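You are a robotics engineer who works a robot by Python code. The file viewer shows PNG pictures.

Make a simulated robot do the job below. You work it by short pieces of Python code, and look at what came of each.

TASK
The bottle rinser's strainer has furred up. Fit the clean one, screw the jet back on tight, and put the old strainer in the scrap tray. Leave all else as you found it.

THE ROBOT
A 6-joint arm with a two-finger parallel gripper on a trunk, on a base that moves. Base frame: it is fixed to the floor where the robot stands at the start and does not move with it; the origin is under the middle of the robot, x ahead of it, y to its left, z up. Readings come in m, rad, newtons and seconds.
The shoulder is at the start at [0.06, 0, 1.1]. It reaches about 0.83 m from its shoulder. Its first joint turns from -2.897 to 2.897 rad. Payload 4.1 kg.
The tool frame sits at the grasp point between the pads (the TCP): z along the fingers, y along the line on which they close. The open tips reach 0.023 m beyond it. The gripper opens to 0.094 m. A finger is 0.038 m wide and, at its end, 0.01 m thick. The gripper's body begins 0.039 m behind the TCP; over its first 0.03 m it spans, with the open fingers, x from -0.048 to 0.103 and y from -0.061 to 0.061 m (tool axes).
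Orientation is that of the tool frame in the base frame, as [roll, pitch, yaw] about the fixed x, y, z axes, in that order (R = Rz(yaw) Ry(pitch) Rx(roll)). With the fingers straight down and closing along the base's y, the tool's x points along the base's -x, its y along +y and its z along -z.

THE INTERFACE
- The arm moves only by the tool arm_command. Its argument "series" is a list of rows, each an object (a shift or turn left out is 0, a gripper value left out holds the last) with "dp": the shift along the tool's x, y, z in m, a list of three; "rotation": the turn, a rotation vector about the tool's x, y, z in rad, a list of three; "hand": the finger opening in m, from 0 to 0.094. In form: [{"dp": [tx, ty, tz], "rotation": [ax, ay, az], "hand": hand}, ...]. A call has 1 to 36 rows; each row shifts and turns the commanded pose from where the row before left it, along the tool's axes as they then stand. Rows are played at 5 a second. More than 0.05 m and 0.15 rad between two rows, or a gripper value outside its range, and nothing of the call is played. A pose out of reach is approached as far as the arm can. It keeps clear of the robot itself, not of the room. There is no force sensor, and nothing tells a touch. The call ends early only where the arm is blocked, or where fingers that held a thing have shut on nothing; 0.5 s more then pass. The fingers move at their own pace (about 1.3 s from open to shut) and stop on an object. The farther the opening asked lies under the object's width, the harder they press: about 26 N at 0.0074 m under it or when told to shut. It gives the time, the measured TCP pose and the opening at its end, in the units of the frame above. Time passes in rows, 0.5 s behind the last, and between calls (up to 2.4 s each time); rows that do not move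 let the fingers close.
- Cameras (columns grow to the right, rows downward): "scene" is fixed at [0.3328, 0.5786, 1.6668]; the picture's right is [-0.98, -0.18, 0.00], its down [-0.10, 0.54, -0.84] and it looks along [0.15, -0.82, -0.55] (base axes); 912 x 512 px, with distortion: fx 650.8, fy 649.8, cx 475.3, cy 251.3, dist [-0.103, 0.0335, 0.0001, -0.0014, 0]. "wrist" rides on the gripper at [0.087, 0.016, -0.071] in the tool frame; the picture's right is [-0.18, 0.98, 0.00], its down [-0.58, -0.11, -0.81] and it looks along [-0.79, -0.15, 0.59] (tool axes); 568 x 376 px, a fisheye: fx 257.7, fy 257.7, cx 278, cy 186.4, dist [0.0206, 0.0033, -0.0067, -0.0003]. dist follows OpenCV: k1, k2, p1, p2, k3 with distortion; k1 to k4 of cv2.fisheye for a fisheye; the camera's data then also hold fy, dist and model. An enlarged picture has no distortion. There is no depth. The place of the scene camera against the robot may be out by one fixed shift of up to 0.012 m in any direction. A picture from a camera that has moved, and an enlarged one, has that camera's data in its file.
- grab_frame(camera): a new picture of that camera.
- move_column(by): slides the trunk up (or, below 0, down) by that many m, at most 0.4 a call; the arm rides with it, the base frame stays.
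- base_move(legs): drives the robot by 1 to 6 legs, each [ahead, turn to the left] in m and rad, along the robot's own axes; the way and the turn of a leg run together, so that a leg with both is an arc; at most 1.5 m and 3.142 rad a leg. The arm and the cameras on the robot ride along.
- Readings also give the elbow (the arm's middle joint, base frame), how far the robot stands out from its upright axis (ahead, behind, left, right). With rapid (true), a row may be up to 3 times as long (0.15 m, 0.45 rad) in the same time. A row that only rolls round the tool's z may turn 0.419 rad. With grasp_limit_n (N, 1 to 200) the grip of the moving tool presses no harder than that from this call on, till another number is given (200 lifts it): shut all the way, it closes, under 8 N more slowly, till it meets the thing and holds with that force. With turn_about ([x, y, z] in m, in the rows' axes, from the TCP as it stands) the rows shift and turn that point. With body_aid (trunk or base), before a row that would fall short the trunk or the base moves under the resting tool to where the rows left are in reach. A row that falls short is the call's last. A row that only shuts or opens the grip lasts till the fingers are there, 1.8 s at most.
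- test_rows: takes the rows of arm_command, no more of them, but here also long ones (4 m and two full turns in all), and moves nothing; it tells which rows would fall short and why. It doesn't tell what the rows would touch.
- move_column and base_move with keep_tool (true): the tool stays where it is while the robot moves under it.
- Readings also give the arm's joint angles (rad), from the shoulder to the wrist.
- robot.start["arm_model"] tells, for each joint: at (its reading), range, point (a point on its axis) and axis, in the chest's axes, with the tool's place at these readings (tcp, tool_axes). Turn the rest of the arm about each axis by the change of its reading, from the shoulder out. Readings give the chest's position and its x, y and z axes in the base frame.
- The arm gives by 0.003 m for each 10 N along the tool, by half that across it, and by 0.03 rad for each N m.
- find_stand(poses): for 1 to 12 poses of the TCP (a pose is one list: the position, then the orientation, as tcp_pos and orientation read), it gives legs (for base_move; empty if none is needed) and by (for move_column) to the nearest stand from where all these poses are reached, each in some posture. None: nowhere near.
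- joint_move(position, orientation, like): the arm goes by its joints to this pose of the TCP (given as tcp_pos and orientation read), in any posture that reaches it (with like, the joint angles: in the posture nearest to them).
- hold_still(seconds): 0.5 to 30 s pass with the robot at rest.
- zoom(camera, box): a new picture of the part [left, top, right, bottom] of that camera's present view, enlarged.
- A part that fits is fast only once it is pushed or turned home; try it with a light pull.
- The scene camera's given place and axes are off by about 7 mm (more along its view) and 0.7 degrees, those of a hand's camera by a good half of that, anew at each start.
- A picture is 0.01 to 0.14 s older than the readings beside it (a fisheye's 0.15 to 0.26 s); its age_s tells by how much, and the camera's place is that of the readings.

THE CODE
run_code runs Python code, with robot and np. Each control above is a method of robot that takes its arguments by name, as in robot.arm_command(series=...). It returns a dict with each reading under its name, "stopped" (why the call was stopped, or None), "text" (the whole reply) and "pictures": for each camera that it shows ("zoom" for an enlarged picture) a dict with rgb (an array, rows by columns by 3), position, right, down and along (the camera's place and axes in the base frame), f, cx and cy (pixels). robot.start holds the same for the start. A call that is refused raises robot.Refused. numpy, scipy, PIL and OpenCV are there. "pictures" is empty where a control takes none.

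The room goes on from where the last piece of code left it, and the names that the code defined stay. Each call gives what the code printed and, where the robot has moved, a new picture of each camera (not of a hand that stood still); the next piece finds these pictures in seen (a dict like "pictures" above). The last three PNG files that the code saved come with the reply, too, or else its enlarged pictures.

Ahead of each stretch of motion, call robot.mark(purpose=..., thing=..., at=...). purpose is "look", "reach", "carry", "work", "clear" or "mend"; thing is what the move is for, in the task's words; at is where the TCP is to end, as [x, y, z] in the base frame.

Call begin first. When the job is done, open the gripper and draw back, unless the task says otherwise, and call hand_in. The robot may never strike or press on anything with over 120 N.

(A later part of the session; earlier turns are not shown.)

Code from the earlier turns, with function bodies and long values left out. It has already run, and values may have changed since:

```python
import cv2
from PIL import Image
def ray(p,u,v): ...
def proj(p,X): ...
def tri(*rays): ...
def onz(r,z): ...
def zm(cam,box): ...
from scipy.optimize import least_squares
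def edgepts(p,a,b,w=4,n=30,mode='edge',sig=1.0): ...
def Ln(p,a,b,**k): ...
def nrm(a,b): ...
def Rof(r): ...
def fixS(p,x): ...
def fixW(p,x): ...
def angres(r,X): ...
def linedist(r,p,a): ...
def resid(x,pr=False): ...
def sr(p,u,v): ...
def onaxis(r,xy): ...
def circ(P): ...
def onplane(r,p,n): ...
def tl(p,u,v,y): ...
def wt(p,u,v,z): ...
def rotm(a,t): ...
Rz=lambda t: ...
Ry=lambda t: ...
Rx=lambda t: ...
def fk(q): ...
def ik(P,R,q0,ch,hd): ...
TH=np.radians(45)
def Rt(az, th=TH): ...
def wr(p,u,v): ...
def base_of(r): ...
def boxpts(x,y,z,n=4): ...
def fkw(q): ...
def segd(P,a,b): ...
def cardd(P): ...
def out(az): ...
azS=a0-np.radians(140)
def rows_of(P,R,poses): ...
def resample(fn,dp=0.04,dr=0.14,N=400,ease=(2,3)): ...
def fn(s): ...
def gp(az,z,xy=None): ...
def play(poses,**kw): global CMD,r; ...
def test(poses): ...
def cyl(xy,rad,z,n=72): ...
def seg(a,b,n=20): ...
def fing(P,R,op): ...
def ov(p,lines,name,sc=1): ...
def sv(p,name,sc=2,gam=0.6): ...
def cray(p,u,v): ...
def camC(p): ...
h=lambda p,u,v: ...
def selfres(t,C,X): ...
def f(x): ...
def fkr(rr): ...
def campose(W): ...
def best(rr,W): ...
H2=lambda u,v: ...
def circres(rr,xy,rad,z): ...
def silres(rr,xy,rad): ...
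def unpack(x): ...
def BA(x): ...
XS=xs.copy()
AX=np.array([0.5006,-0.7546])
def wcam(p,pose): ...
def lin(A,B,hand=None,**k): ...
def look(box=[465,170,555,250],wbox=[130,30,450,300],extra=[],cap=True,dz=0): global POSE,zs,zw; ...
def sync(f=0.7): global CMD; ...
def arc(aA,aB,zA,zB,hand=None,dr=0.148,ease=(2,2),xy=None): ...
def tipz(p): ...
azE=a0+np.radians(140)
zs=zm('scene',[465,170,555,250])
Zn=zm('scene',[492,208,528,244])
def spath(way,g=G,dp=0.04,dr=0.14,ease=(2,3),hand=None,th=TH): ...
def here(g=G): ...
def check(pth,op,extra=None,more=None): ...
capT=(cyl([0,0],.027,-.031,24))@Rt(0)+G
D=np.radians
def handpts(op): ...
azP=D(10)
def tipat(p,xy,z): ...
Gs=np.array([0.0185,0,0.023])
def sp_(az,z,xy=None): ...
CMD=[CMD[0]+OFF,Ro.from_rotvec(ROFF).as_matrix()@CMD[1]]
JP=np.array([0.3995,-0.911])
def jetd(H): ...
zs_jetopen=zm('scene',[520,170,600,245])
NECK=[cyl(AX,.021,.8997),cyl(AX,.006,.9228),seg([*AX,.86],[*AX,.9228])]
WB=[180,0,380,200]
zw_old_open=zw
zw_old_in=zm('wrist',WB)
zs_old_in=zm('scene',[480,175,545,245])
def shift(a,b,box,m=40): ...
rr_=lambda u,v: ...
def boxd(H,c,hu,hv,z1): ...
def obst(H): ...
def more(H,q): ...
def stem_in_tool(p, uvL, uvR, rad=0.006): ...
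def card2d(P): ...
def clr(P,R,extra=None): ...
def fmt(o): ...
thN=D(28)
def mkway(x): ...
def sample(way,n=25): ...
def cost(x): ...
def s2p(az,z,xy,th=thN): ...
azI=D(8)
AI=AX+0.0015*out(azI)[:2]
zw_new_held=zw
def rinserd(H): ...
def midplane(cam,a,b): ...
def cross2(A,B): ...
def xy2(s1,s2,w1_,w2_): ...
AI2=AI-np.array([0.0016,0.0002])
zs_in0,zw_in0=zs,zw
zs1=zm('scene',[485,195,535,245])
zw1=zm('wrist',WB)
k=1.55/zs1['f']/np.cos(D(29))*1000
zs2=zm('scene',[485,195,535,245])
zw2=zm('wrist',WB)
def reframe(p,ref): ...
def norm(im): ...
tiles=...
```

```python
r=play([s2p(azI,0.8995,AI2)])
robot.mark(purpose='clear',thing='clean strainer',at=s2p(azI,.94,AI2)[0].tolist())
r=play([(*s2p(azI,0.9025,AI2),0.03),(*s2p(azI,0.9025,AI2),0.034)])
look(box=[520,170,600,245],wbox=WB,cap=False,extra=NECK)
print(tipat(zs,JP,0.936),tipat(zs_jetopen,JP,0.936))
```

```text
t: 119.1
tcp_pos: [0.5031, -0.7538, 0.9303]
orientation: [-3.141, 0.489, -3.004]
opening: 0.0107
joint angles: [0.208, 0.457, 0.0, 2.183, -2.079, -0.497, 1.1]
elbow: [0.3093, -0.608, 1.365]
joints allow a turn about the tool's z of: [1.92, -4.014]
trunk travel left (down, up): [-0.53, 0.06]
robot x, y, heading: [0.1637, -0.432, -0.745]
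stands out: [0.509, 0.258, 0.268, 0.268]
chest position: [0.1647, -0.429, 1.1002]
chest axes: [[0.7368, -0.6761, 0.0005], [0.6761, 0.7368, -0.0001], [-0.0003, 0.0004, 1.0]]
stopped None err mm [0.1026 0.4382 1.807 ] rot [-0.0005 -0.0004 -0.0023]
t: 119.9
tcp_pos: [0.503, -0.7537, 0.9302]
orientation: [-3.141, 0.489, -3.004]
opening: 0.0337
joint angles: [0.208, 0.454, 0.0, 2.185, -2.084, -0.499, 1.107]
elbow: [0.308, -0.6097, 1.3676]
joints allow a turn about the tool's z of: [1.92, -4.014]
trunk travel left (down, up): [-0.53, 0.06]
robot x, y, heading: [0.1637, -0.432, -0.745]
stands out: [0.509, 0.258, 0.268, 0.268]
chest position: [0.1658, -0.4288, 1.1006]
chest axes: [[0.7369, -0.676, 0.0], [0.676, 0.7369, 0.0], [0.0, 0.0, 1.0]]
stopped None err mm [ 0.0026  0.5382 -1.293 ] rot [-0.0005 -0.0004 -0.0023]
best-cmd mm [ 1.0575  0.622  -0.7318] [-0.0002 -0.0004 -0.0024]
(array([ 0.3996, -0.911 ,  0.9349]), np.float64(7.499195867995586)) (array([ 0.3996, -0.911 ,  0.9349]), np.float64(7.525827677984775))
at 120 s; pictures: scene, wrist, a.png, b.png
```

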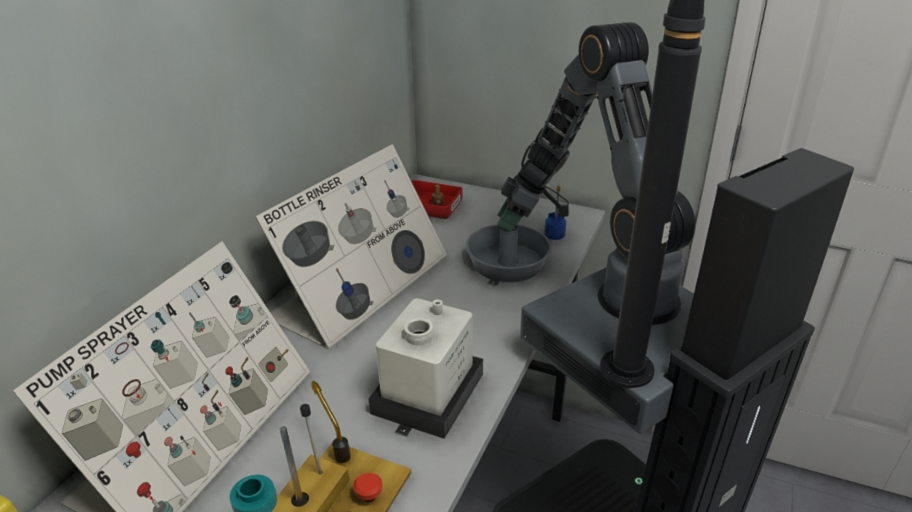

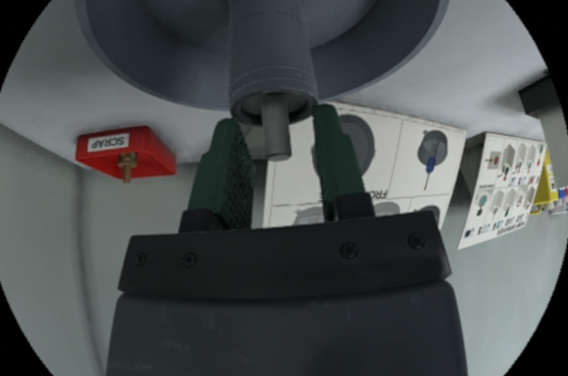

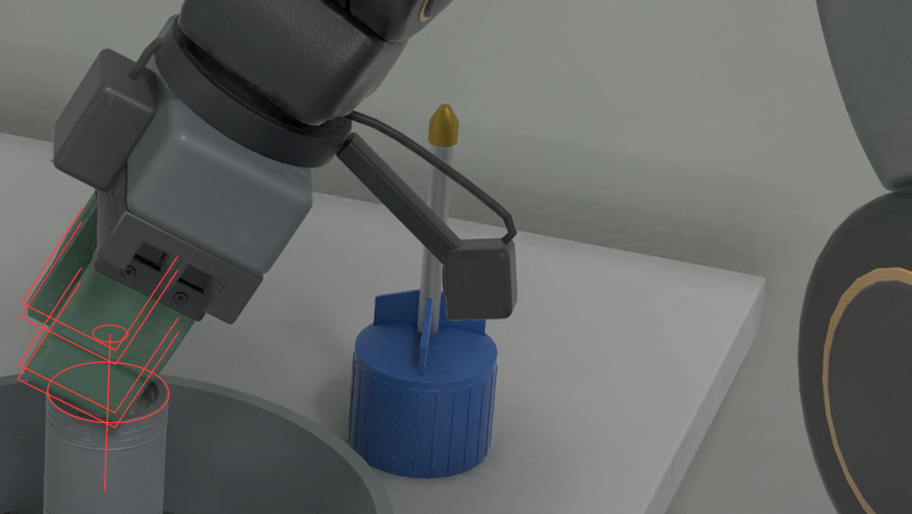

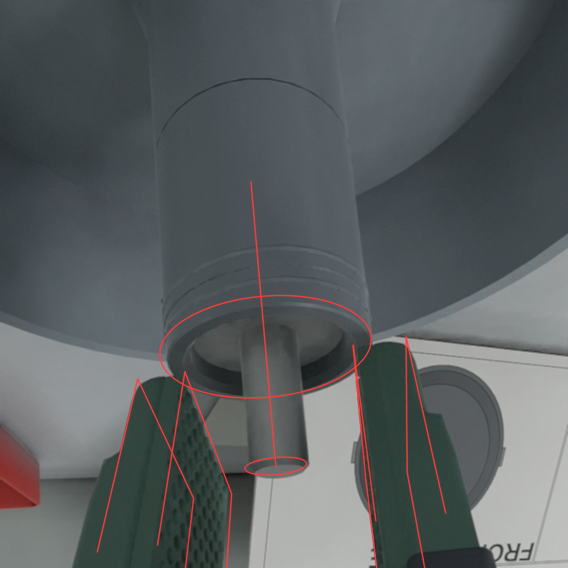

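```python
JP=np.array([0.3994,-0.911]);JC=JP+[-0.0003,0]
Pj,Rj=gp(azP,0.832,JC);gj=Pj+Rj@Gs
h0=here(Gs)
way=[[*h0,thN],[*(np.array(h0[:3])+0.028*out(azI)+[0,0,0.028]),azI,D(32)],[0.347,-0.85,0.90,D(9),D(43)],[*(gj+0.054*out(azP)+[0,0,.052]),azP,TH],[*(gj+0.025*out(azP)+[0,0,.025]),azP,TH]]
pth=spath(way,g=Gs,dp=0.03,ease=(2,2))
pth=[(p,R,0.072) for p,R,_ in pth]
cl=[jetd(handpts(.072)@p[1].T+p[0]) for p in pth];print(np.round(cl,3))
c2=[min(segd(handpts(o_)@p[1].T+p[0],[*AX,.9],[*AX,.923]).min()-.006 for o_ in (.034,.05,.072)) for p in pth];print(np.round(c2,3),np.round([rinserd(handpts(.04)@p[1].T+p[0]) for p in pth],3))
t=test(pth);print(t)
if min(cl[:-3])>0.015 and min(c2)>0.008 and t.startswith('every'):
    robot.mark(purpose='reach',thing='jet',at=Pj.tolist())
    r=play(pth)
    look(box=[520,170,600,245],cap=False,extra=[cyl(JP,.027,.8),cyl(JP,.027,.8415)]+NECK);print(tipat(zs,JP,0.936))
    Zn2=zm('scene',[492,208,528,244]);Image.fromarray(np.hstack([norm(p['rgb'][100:420,280:620]) for p in (Zn,Zn2)])).resize((1360,640)).save('c.png')
```

```text
[0.115 0.113 0.1   0.081 0.066 0.053 0.039 0.023 0.014 0.021 0.034 0.021
 0.01  0.009]
[0.011 0.014 0.028 0.041 0.062 0.085 0.107 0.127 0.142 0.156 0.171 0.173
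 0.163 0.157] [0.01  0.025 0.04  0.051 0.063 0.069 0.072 0.08  0.083 0.087 0.093 0.086
 0.071 0.064]
every row is in reach
at 120 s; pictures: scene, wrist
```

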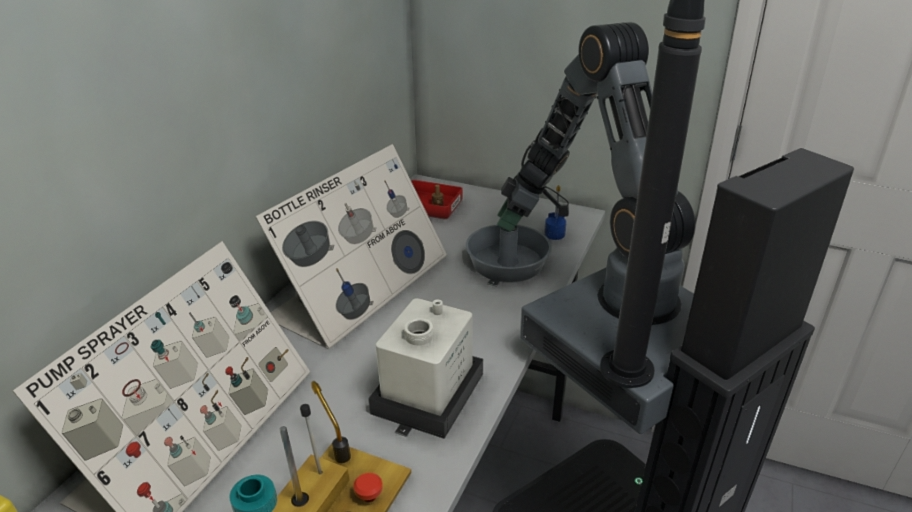

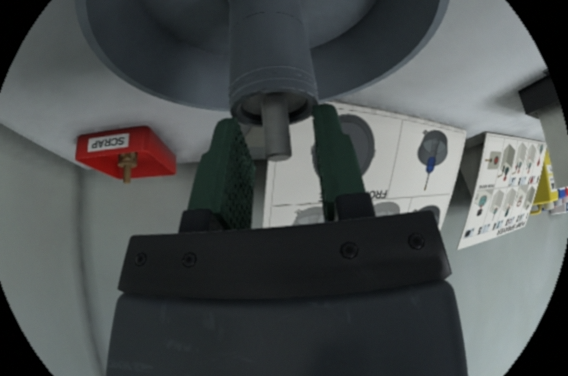

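```python
way=[[*h0,thN],[*(np.array(h0[:3])+0.028*out(azI)+[0,0,0.028]),azI,D(32)],[0.339,-0.848,0.895,D(9),D(43)],[*(gj+0.06*out(azP)+[0,0,.054]),azP,TH],[*(gj+0.027*out(azP)+[0,0,.027]),azP,TH]]
pth=spath(way,g=Gs,dp=0.03,ease=(2,3))
pth=[(p,R,0.074) for p,R,_ in pth]
cl=[jetd(handpts(.074)@p[1].T+p[0]) for p in pth];print(np.round(cl,3))
t=test(pth);print(t)
if min(cl[:-4])>0.018 and t.startswith('every'):
    robot.mark(purpose='reach',thing='jet',at=Pj.tolist())
    r=play(pth)
    look(box=[520,170,600,245],cap=False,extra=[cyl(JP,.027,.8),cyl(JP,.027,.8415)]);print(tipat(zs,JP,0.936))
    Zn2=zm('scene',[492,208,528,244]);Image.fromarray(np.hstack([norm(p['rgb'][100:420,280:620]) for p in (Zn,Zn2)])).resize((1360,640)).save('c.png')
```

```text
[0.115 0.112 0.097 0.078 0.064 0.052 0.038 0.026 0.022 0.032 0.037 0.02
 0.012 0.011]
every row is in reach
t: 123.0
tcp_pos: [0.3633, -0.9193, 0.8607]
orientation: [3.137, 0.787, -2.972]
opening: 0.0738
joint angles: [0.764, 0.923, 0.0, 1.693, -2.114, -0.963, 0.656]
elbow: [0.2273, -0.7409, 1.2584]
joints allow a turn about the tool's z of: [2.269, -3.665]
trunk travel left (down, up): [-0.53, 0.06]
robot x, y, heading: [0.1637, -0.432, -0.745]
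stands out: [0.531, 0.258, 0.268, 0.382]
chest position: [0.1658, -0.429, 1.1006]
chest axes: [[0.7369, -0.676, -0.0001], [0.676, 0.7369, 0.0001], [0.0, -0.0002, 1.0]]
stopped None err mm [ 0.5389 -1.8925 -1.1284] rot [ 0.0035 -0.001  -0.0017]
best-cmd mm [ 1.2203 -1.002  -0.634 ] [ 0.0038 -0.001  -0.0001]
(array([ 0.3996, -0.911 ,  0.9349]), np.float64(7.526019347840399))
at 123 s; pictures: scene, wrist, a.png, b.png, c.png
```

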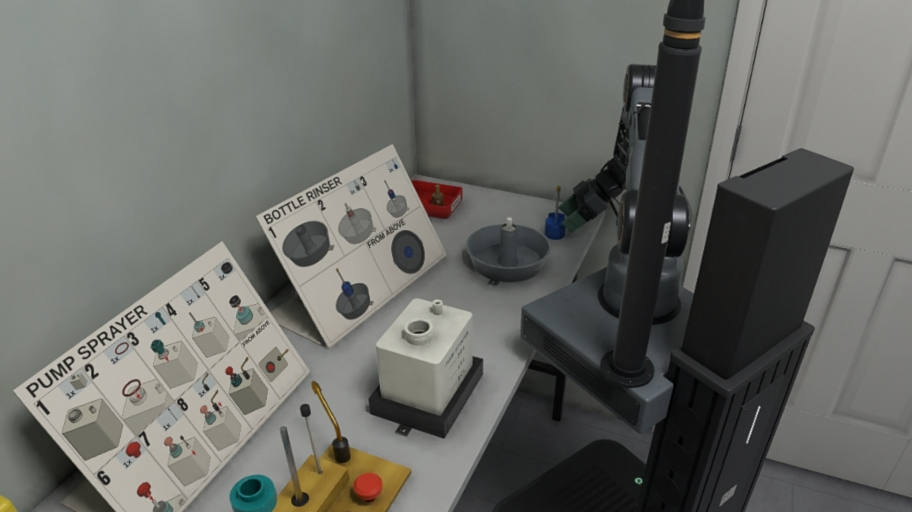

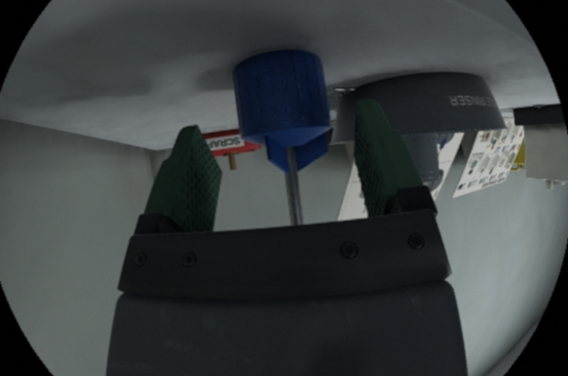

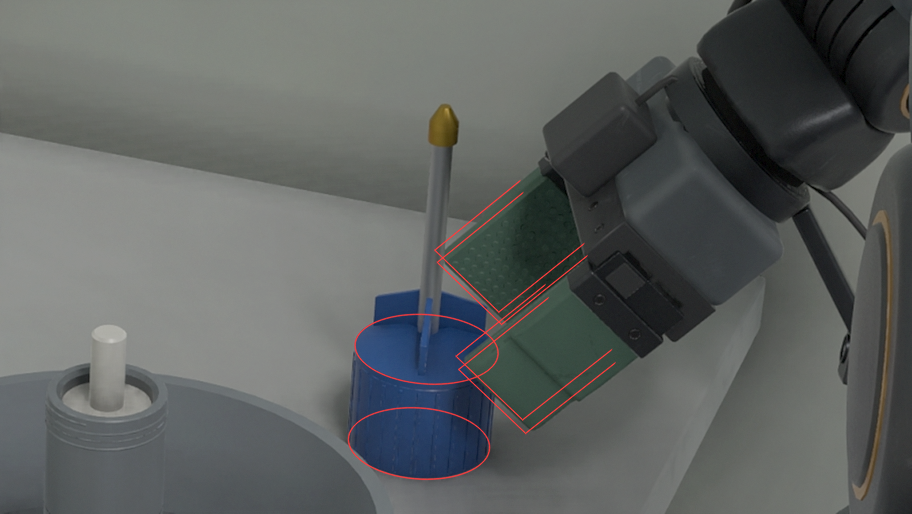

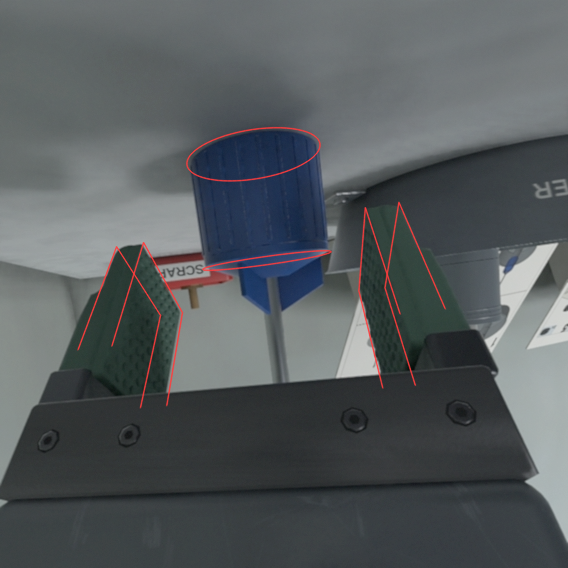

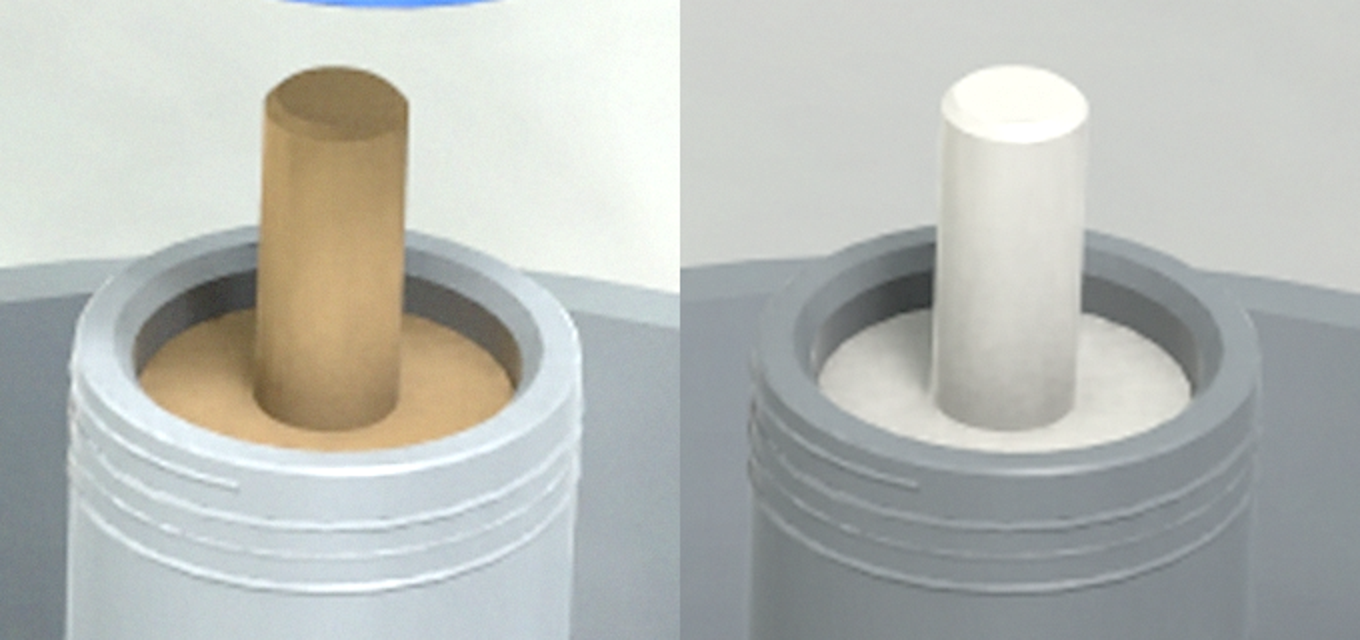

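```python
JC=np.array([0.3986,-0.9096])
pth=lin(CMD,gp(azP,0.8318,JC),hand=0.068,dp=0.016,ease=(1,2))
r=play(pth+[pth[-1]])
look(box=[520,170,600,245],cap=False,extra=[cyl(JP,.027,.8),cyl(JP,.027,.8415)]);tt_=tipat(zs,JP,0.936);print(tt_)
if tt_ is not None and np.linalg.norm(tt_[0]-[0.3996,-0.911,0.9349])<0.001:
    r=play([(*CMD,0.0)])
    look(box=[520,170,600,245],cap=False,extra=[cyl(JP,.027,.8),cyl(JP,.027,.8415)]);print(tipat(zs,JP,0.936))
```

```text
t: 124.3
tcp_pos: [0.3891, -0.913, 0.834]
orientation: [3.137, 0.787, -2.97]
opening: 0.0676
joint angles: [0.707, 0.988, 0.0, 1.677, -2.042, -0.916, 0.618]
elbow: [0.2381, -0.753, 1.2432]
joints allow a turn about the tool's z of: [2.269, -3.491]
trunk travel left (down, up): [-0.53, 0.06]
robot x, y, heading: [0.1637, -0.432, -0.745]
stands out: [0.543, 0.258, 0.268, 0.361]
chest position: [0.1658, -0.4288, 1.1006]
chest axes: [[0.7369, -0.676, 0.0], [0.676, 0.7369, 0.0], [0.0, 0.0, 1.0]]
stopped None err mm [ 0.2491 -1.681  -0.6284] rot [ 0.0035 -0.001   0.0003]
best-cmd mm [ 1.3492 -0.0939 -0.6164] [ 0.0029 -0.0013  0.0017]
(array([ 0.3996, -0.911 ,  0.9349]), np.float64(7.512961394876658))
t: 125.6
tcp_pos: [0.3891, -0.913, 0.8339]
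orientation: [3.137, 0.787, -2.97]
opening: 0.0529
joint angles: [0.707, 0.99, 0.0, 1.677, -2.042, -0.916, 0.618]
elbow: [0.2381, -0.753, 1.2432]
joints allow a turn about the tool's z of: [2.269, -3.491]
trunk travel left (down, up): [-0.53, 0.06]
robot x, y, heading: [0.1637, -0.432, -0.745]
stands out: [0.538, 0.258, 0.268, 0.361]
chest position: [0.1658, -0.4288, 1.1006]
chest axes: [[0.7369, -0.676, 0.0], [0.676, 0.7369, 0.0], [0.0, 0.0, 1.0]]
stopped None err mm [ 0.2491 -1.681  -0.7284] rot [ 0.0035 -0.001   0.0003]
best-cmd mm [ 1.3271  0.086  -0.952 ] [ 0.0036 -0.0013  0.0018]
(array([ 0.3994, -0.911 ,  0.9342]), np.float64(7.523796295567824))
at 126 s; pictures: scene, wrist, a.png, b.png
```

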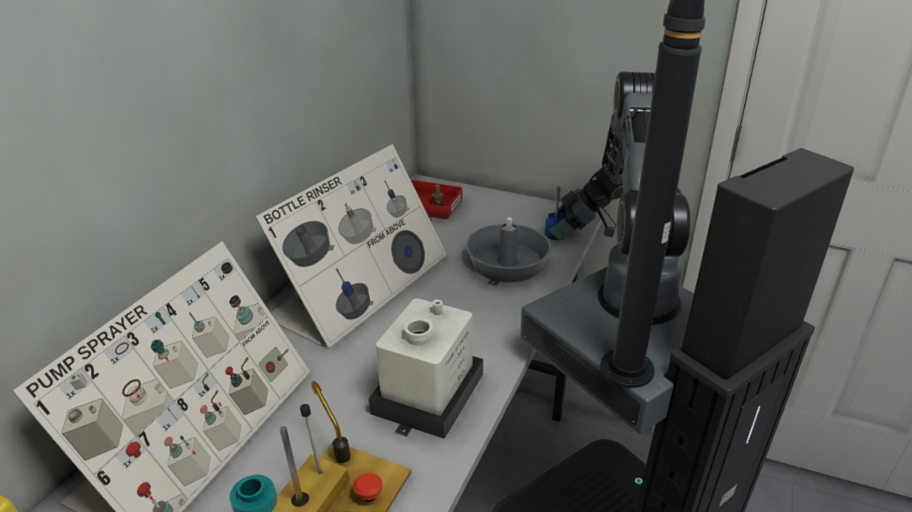

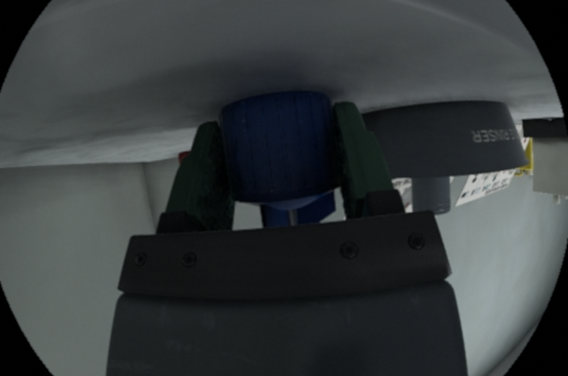

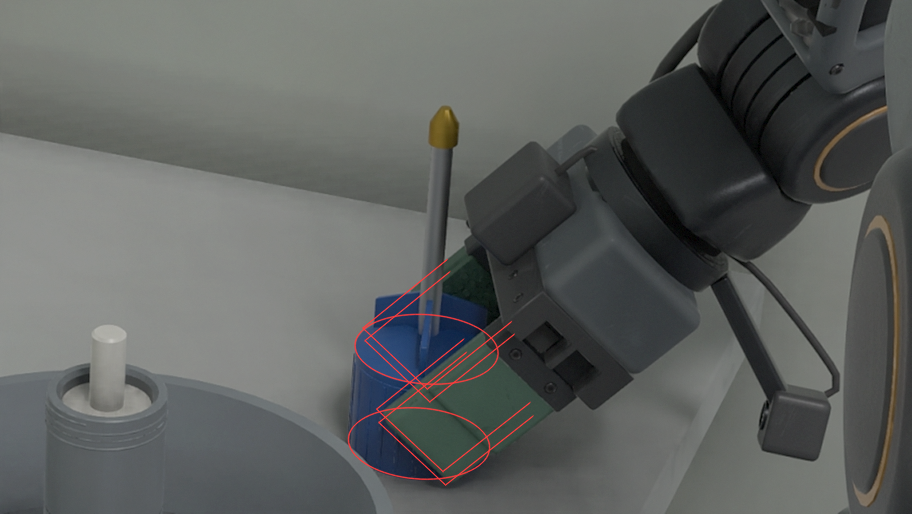

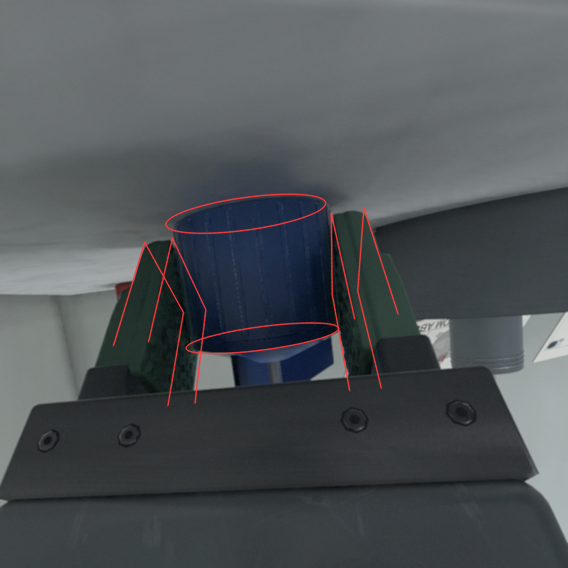

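```python
zw_jet_held=zw
pth=spath([here(),[*JC,0.852,azP],[*(JC+[.004,.006]),0.895,D(15)],[0.455,-0.832,0.974,D(58)],[*(AX+[-.001,-.002]),0.976,azE-0.05],[*AX,0.958,azE],[*AX,0.94,azE]],dp=0.033,ease=(2,4));pth.append(pth[-1])
check(pth,.054,capT,more=lambda H,q:'stem %.3f'%(segd(H,[*AX,.9],[*AX,.923]).min()-.006))
ok=min(segd(capT@p[1].T+p[0],[*AX,.9],[*AX,.923]).min()-.006 for p in pth)>0.01 and test(pth).startswith('every')
if ok:
    robot.mark(purpose='carry',thing='jet',at=gp(azE,0.927)[0].tolist())
    r=play(pth)
    look(box=[465,160,555,245],wbox=[180,20,380,230],dz=0.022);sv(zs,'a.png');sv(zw,'b.png')
```

```text
[ 0.389 -0.911  0.846] [ 0.71  0.95  1.7  -2.05 -0.92  0.63] e 0.0000 low 0.812 rinser 0.039 card 0.269 wall 0.080 stem 0.147
[ 0.389 -0.911  0.867] [ 0.71  0.9   1.72 -2.08 -0.94  0.67] e 0.0000 low 0.833 rinser 0.041 card 0.271 wall 0.079 stem 0.140
[ 0.393 -0.906  0.899] [ 0.7   0.83  1.72 -2.16 -1.01  0.71] e 0.0000 low 0.865 rinser 0.050 card 0.271 wall 0.074 stem 0.131
[ 0.402 -0.896  0.925] [ 0.67  0.78  1.7  -2.26 -1.1   0.73] e 0.0000 low 0.892 rinser 0.053 card 0.266 wall 0.068 stem 0.120
[ 0.413 -0.884  0.944] [ 0.63  0.76  1.67 -2.34 -1.18  0.72] e 0.0000 low 0.910 rinser 0.062 card 0.259 wall 0.066 stem 0.110
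[ 0.423 -0.872  0.958] [ 0.59  0.74  1.65 -2.4  -1.26  0.71] e 0.0000 low 0.924 rinser 0.073 card 0.251 wall 0.068 stem 0.098
[ 0.434 -0.859  0.969] [ 0.55  0.74  1.62 -2.46 -1.32  0.68] e 0.0000 low 0.935 rinser 0.075 card 0.242 wall 0.074 stem 0.082
[ 0.445 -0.846  0.976] [ 0.5   0.74  1.6  -2.52 -1.38  0.64] e 0.0000 low 0.942 rinser 0.065 card 0.231 wall 0.083 stem 0.066
[ 0.457 -0.831  0.977] [ 0.45  0.74  1.58 -2.57 -1.43  0.59] e 0.0000 low 0.943 rinser 0.053 card 0.217 wall 0.097 stem 0.049
[ 0.469 -0.814  0.978] [ 0.39  0.74  1.57 -2.62 -1.46  0.55] e 0.0000 low 0.944 rinser 0.045 card 0.203 wall 0.117 stem 0.031
[ 0.481 -0.795  0.978] [ 0.33  0.75  1.57 -2.67 -1.49  0.5 ] e 0.0000 low 0.945 rinser 0.045 card 0.188 wall 0.141 stem 0.017
[ 0.493 -0.778  0.979] [ 0.26  0.75  1.56 -2.71 -1.52  0.45] e 0.0000 low 0.945 rinser 0.045 card 0.175 wall 0.157 stem 0.019
[ 0.5   -0.767  0.979] [ 0.22  0.76  1.55 -2.76 -1.54  0.41] e 0.0000 low 0.945 rinser 0.045 card 0.169 wall 0.169 stem 0.027
[ 0.502 -0.764  0.962] [ 0.2   0.8   1.53 -2.78 -1.53  0.37] e 0.0000 low 0.929 rinser 0.029 card 0.160 wall 0.172 stem 0.022
[ 0.502 -0.764  0.949] [ 0.2   0.82  1.53 -2.78 -1.51  0.36] e 0.0000 low 0.916 rinser 0.017 card 0.154 wall 0.172 stem 0.021
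[ 0.502 -0.764  0.943] [ 0.2   0.84  1.53 -2.78 -1.5   0.36] e 0.0000 low 0.909 rinser 0.011 card 0.151 wall 0.172 stem 0.021
[ 0.502 -0.764  0.943] [ 0.2   0.84  1.53 -2.78 -1.5   0.36] e 0.0000 low 0.909 rinser 0.011 card 0.151 wall 0.172 stem 0.021
17 every row is in reach
t: 129.2
tcp_pos: [0.5028, -0.7645, 0.943]
orientation: [3.139, 0.784, -1.469]
opening: 0.0529
joint angles: [0.199, 0.836, 0.0, 1.529, -2.777, -1.496, 0.363]
elbow: [0.3604, -0.6776, 1.2806]
joints allow a turn about the tool's z of: [2.618, -3.316]
trunk travel left (down, up): [-0.53, 0.06]
robot x, y, heading: [0.1637, -0.432, -0.745]
stands out: [0.631, 0.258, 0.268, 0.268]
chest position: [0.1658, -0.4288, 1.1006]
chest axes: [[0.7368, -0.6761, 0.0], [0.6761, 0.7368, 0.0], [0.0, 0.0, 1.0]]
stopped None err mm [ 1.1431 -0.0571  0.1716] rot [-0.0016  0.0017 -0.0033]
best-cmd mm [0.7497 0.8958 0.367 ] [ 0.0002  0.0009 -0.0048]
at 129 s; pictures: scene, wrist, a.png, b.png
```

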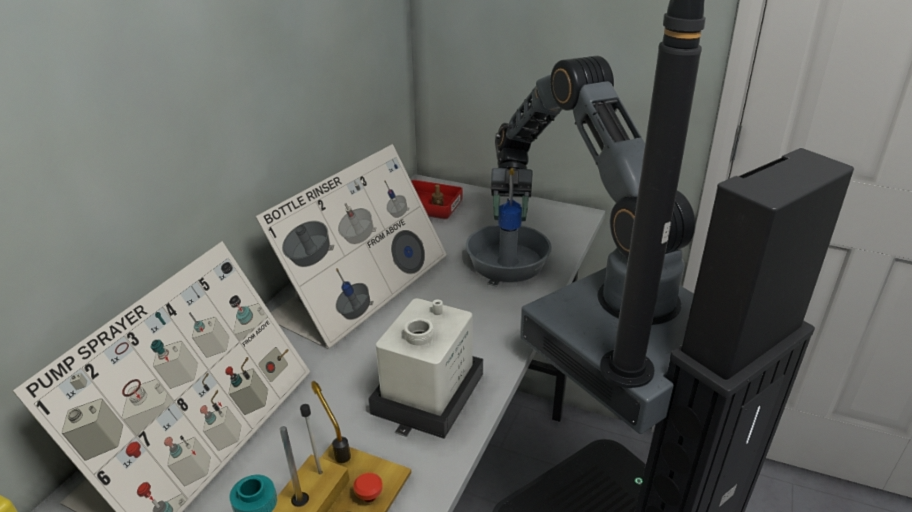

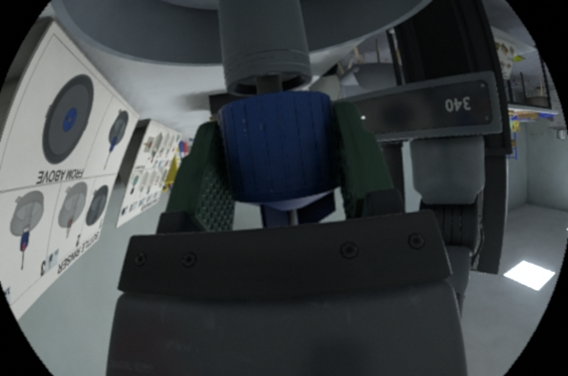

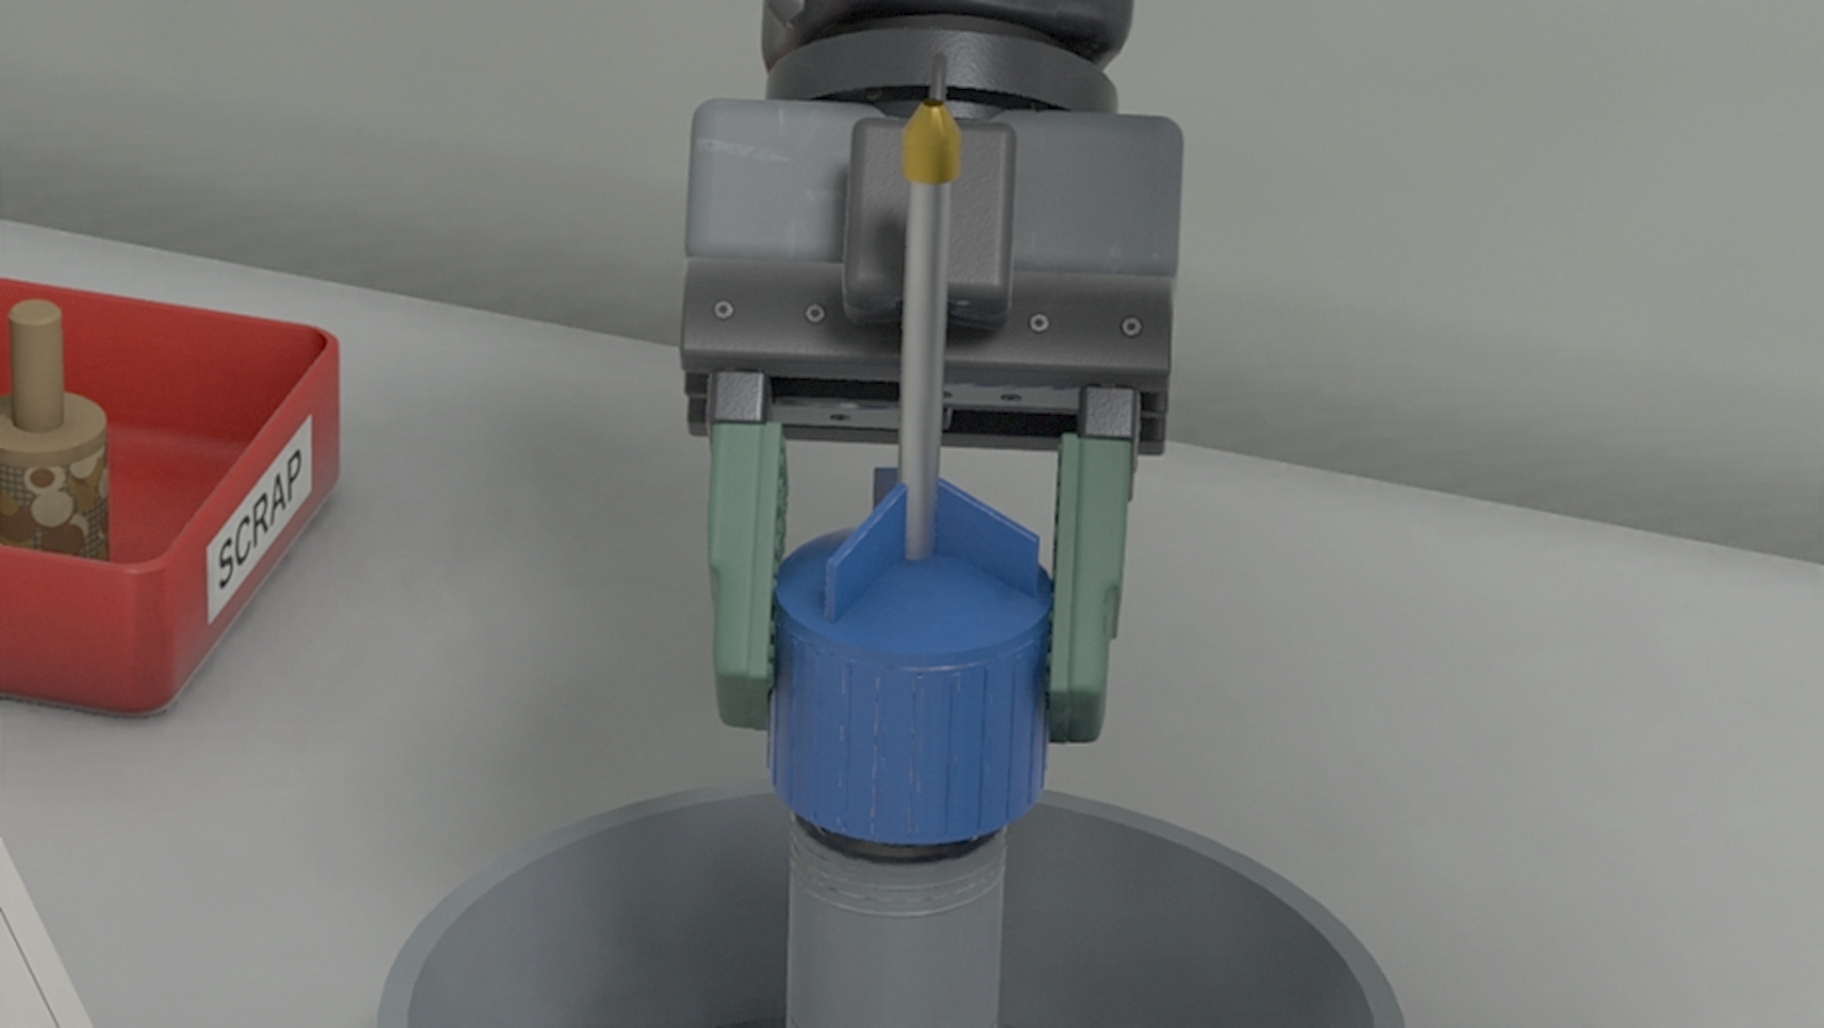

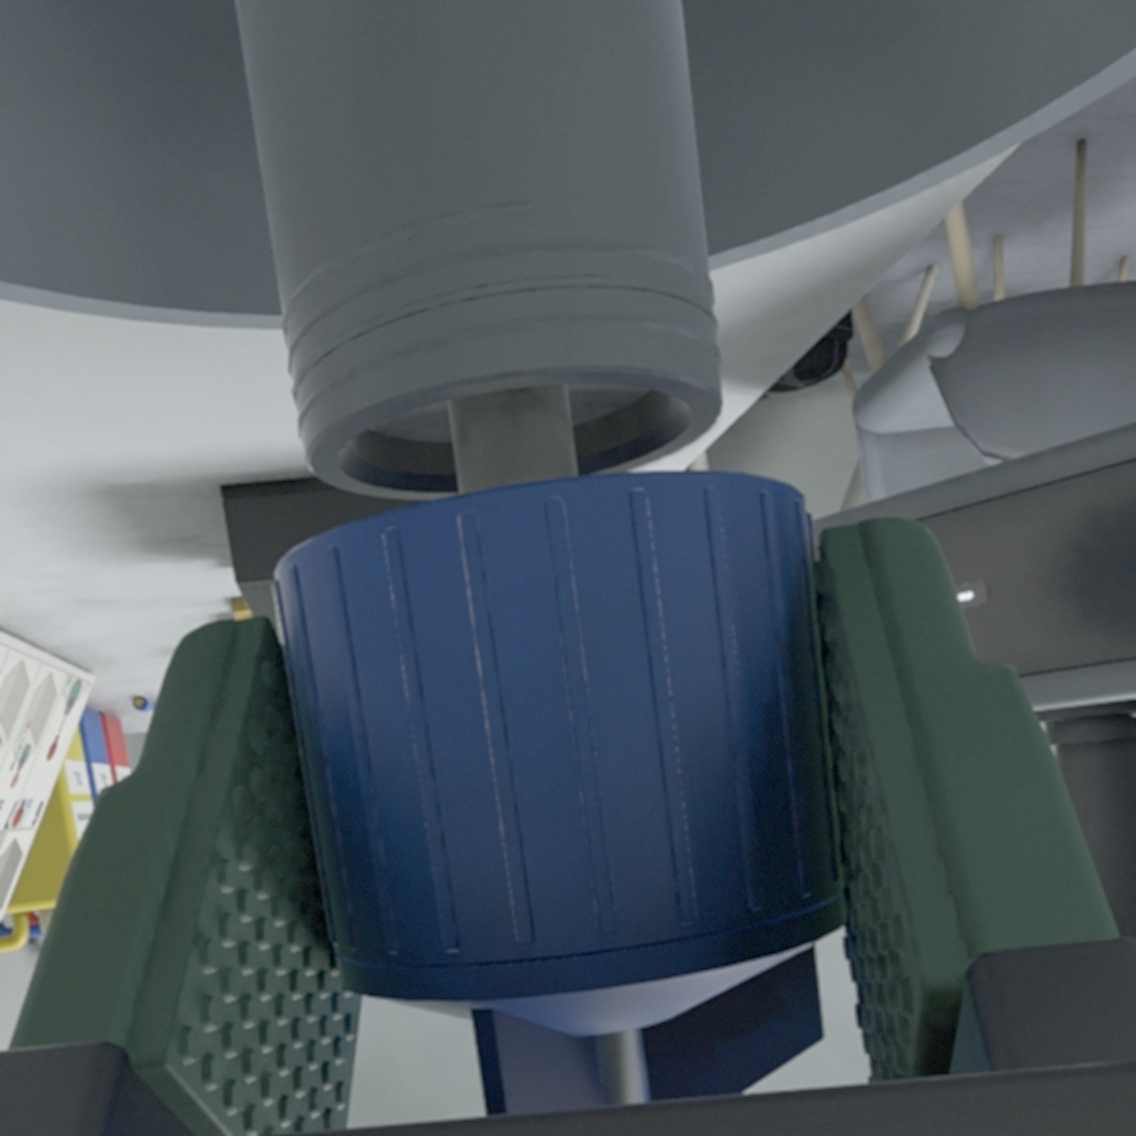

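```python
sc_=fixS(zs,XS)
def fcap(x):
    wc=wcam(zw,(POSE[0]+x[:3],POSE[1]));c=AX+x[3:5];z=x[5]
    W=lambda u,v:ray(wc,*H2(u,v));Sx=lambda u,v:ray(sc_,*H2(u,v))
    o=[silres(W(*p),AX,.021)/.0001 for p in [(241,40),(274,260),(686,40),(707,240)]]
    o+=[circres(W(*p),AX,.0205,.8997)/.002 for p in [(420,499),(360,493),(680,452)]]
    o+=[silres(W(*p),c,.0269)/.00015 for p in [(274,578),(806,500)]]
    o+=[circres(W(*p),c,.0269,z)/.001 for p in [(340,526),(460,494),(580,477),(700,472),(770,479)]]
    o+=[silres(Sx(*p),c,.0272)/.0002 for p in [(769,760),(1047,765)]]
    o+=[circres(Sx(*p),c,.0269,z)/.0002 for p in [(815,823),(905,844),(995,827)]]
    return np.array(o)
s4=least_squares(fcap,[0,0,0,0,0,.908],x_scale=1e-3);print(s4.x*1000,s4.fun.round(1));print(tipat(zs,AX+s4.x[3:5],1.043))
```

```text
[ -1.9411  -1.1443  -0.593   -1.0745   1.2988 909.3897] [-0.5 -0.   0.1 -0.1 -0.6 -0.6  0.5  0.7  0.2  0.2  0.6  0.1 -0.5 -0.9
 -1.4  0.2  0.4  1.3 -0.9]
(array([ 0.4993, -0.7533,  1.0437]), np.float64(9.570875225361718))
at 129 s; pictures: none, as the robot has not moved
```

```python
CMD[0]=CMD[0]+np.array([-0.0011,0.0012,0])
r=play([gp(azE,z) for z in (0.9365,0.932,0.928,0.925,0.9232)])
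look(wbox=[180,20,380,230],dz=0.009);print(tipz(zs))
```

```text
t: 130.4
tcp_pos: [0.5031, -0.7665, 0.9285]
orientation: [3.138, 0.787, -1.472]
opening: 0.0529
joint angles: [0.199, 0.874, 0.0, 1.51, -2.777, -1.48, 0.358]
elbow: [0.367, -0.683, 1.275]
joints allow a turn about the tool's z of: [2.618, -3.316]
trunk travel left (down, up): [-0.53, 0.06]
robot x, y, heading: [0.1637, -0.432, -0.745]
stands out: [0.633, 0.258, 0.268, 0.268]
chest position: [0.1655, -0.4284, 1.1008]
chest axes: [[0.7369, -0.676, 0.0005], [0.676, 0.7369, -0.0001], [-0.0003, 0.0004, 1.0]]
stopped None err mm [ 1.4431 -2.0571  2.4716] rot [ 0.0013  0.0027 -0.0056]
best-cmd mm [ 1.864  -1.2358  2.5777] [ 0.0018  0.003  -0.0059]
(array([ 0.5009, -0.7546,  1.0301]), np.float64(9.474486639294515))
at 130 s; pictures: scene, wrist, a.png, b.png
```

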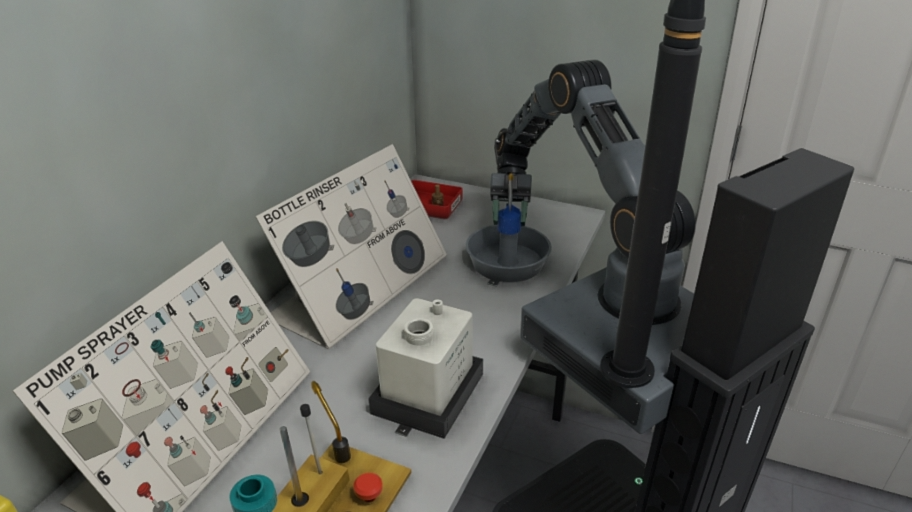

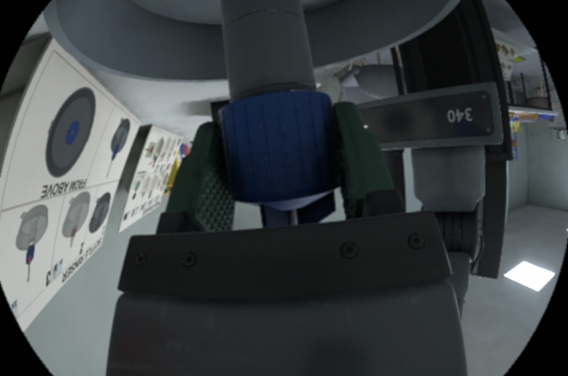

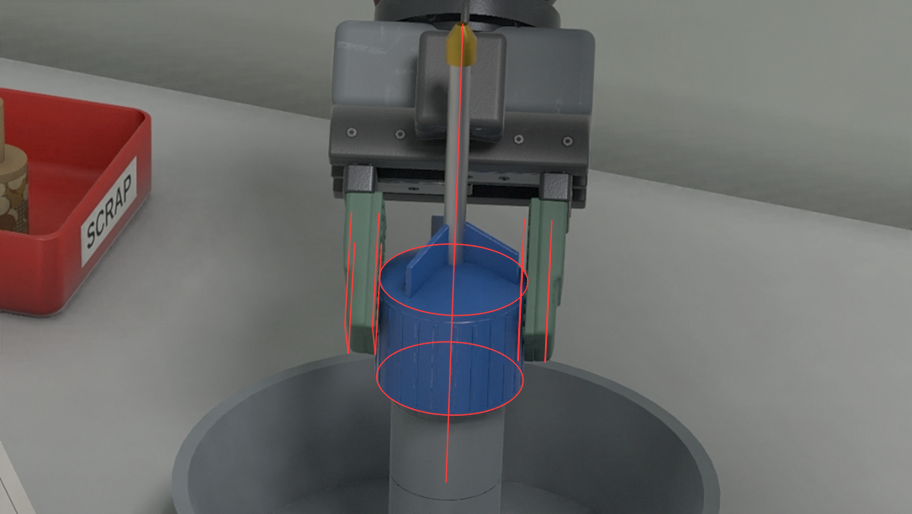

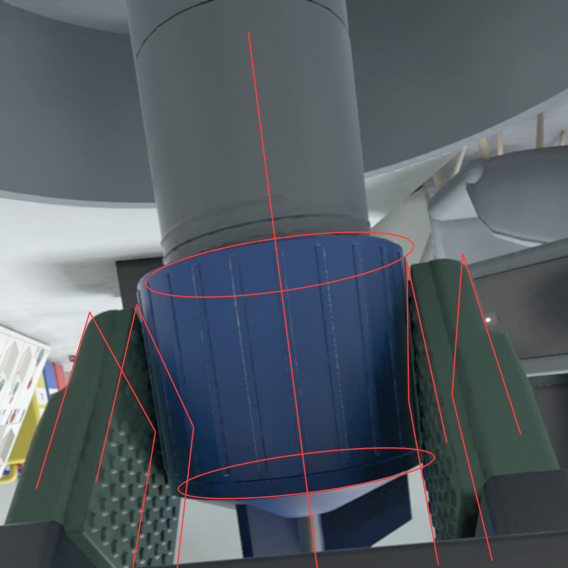

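```python
robot.mark(purpose='work',thing='jet',at=gp(azS,0.923)[0].tolist())
r=play(arc(azE,azS,0.9232,0.9215,ease=(2,2)))
look(dz=0.0067);print(tipz(zs))
```

```text
t: 137.9
tcp_pos: [0.5146, -0.7568, 0.9264]
orientation: [-3.14, 0.79, -0.063]
opening: 0.0529
joint angles: [-0.141, 0.88, 0.0, 1.51, 2.77, -1.477, -0.36]
elbow: [0.4283, -0.6181, 1.2706]
joints allow a turn about the tool's z of: [3.316, -2.618]
trunk travel left (down, up): [-0.53, 0.06]
robot x, y, heading: [0.1637, -0.432, -0.745]
stands out: [0.637, 0.258, 0.268, 0.268]
chest position: [0.1649, -0.4299, 1.1001]
chest axes: [[0.7371, -0.6758, 0.0005], [0.6758, 0.7371, -0.0005], [0.0, 0.0007, 1.0]]
stopped None err mm [ 4.1231 -1.5316  2.0716] rot [0.0014 0.0045 0.0034]
best-cmd mm [ 3.3864 -0.419   2.22  ] [0.0024 0.0055 0.0022]
(array([ 0.5009, -0.7546,  1.0276]), np.float64(9.265184333115679))
at 138 s; pictures: scene, wrist, a.png, b.png
```

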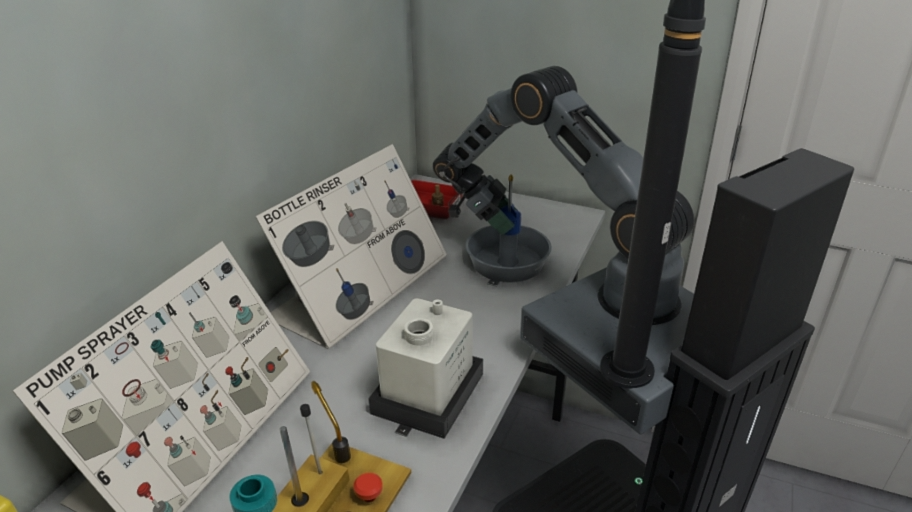

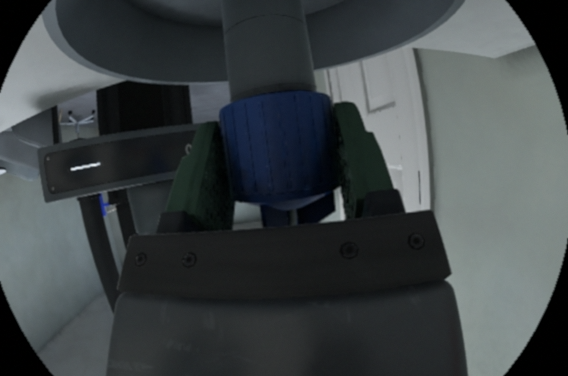

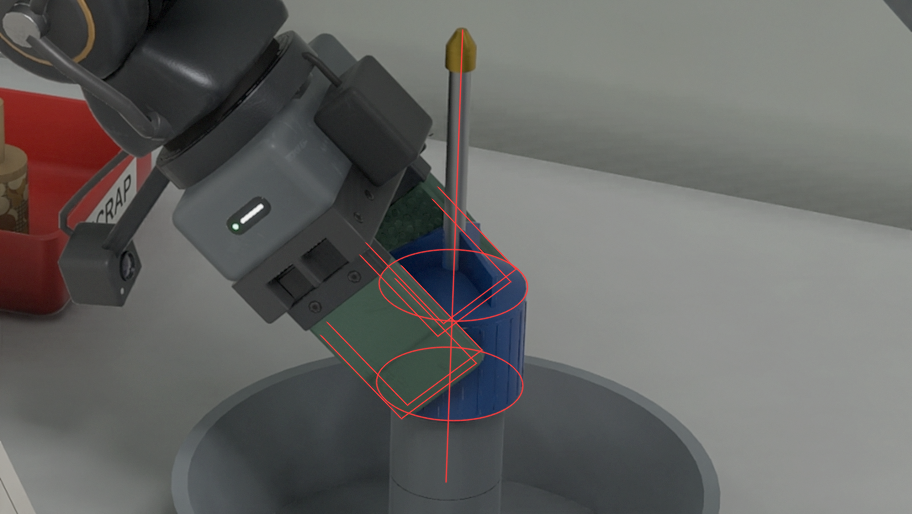

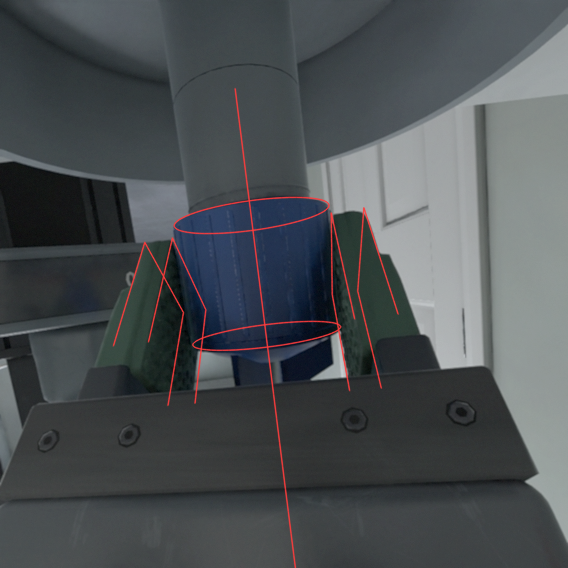

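```python
def swing_back(zfrom,zto,aTo=None):
    global r
    aTo=azE if aTo is None else aTo
    robot.mark(purpose='reach',thing='jet',at=gp(aTo,zto)[0].tolist())
    r=play([(*CMD,0.07)])
    r=play(arc(azS,aTo,zfrom,zto,ease=(2,2)))
import io,contextlib
def quiet(f,*a,**k):
    b=io.StringIO()
    with contextlib.redirect_stdout(b): o=f(*a,**k)
    print('\n'.join(l for l in b.getvalue().split('\n') if l.startswith(('stopped','opening','best','t:'))));return o
Za=0.8862+0.0066+0.029
quiet(swing_back,0.9215,Za);look(dz=0.0066);print(tipz(zs))
assert r['stopped'] is None and np.linalg.norm(POSE[0]-CMD[0])<0.004 and abs(tipz(zs)[0][0]-0.5008)<0.001
quiet(play,[(*CMD,0.0)])
robot.mark(purpose='work',thing='jet',at=gp(azS,Za-.0025)[0].tolist())
quiet(play,arc(azE,azS,Za,Za-0.0028,ease=(2,2)));look(dz=0.0043);print(tipz(zs))
```

```text
t: 139.0
opening: 0.0698
stopped None err mm [ 2.6231 -0.8316 -0.5284] rot [0.0021 0.0045 0.0007]
t: 146.5
opening: 0.0698
stopped None err mm [ 1.8431 -2.9571 -1.9284] rot [-0.003  -0.0036 -0.0034]
best-cmd mm [ 2.319  -2.1881 -1.5145] [-0.0016 -0.004  -0.0033]
(array([ 0.501 , -0.7546,  1.0278]), np.float64(9.607649085971083))
t: 147.8
opening: 0.0526
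stopped None err mm [ 1.5431 -2.9571 -2.1284] rot [-0.003  -0.0036 -0.0034]
t: 155.4
opening: 0.0526
stopped None err mm [ 2.7231 -0.3316 -0.6284] rot [ 0.0028 -0.0066  0.0053]
best-cmd mm [ 3.3993 -0.2265 -0.5651] [ 0.0031 -0.0056  0.003 ]
(array([ 0.5009, -0.7546,  1.0253]), np.float64(9.251496084750384))
at 155 s; pictures: scene, wrist, a.png, b.png
```

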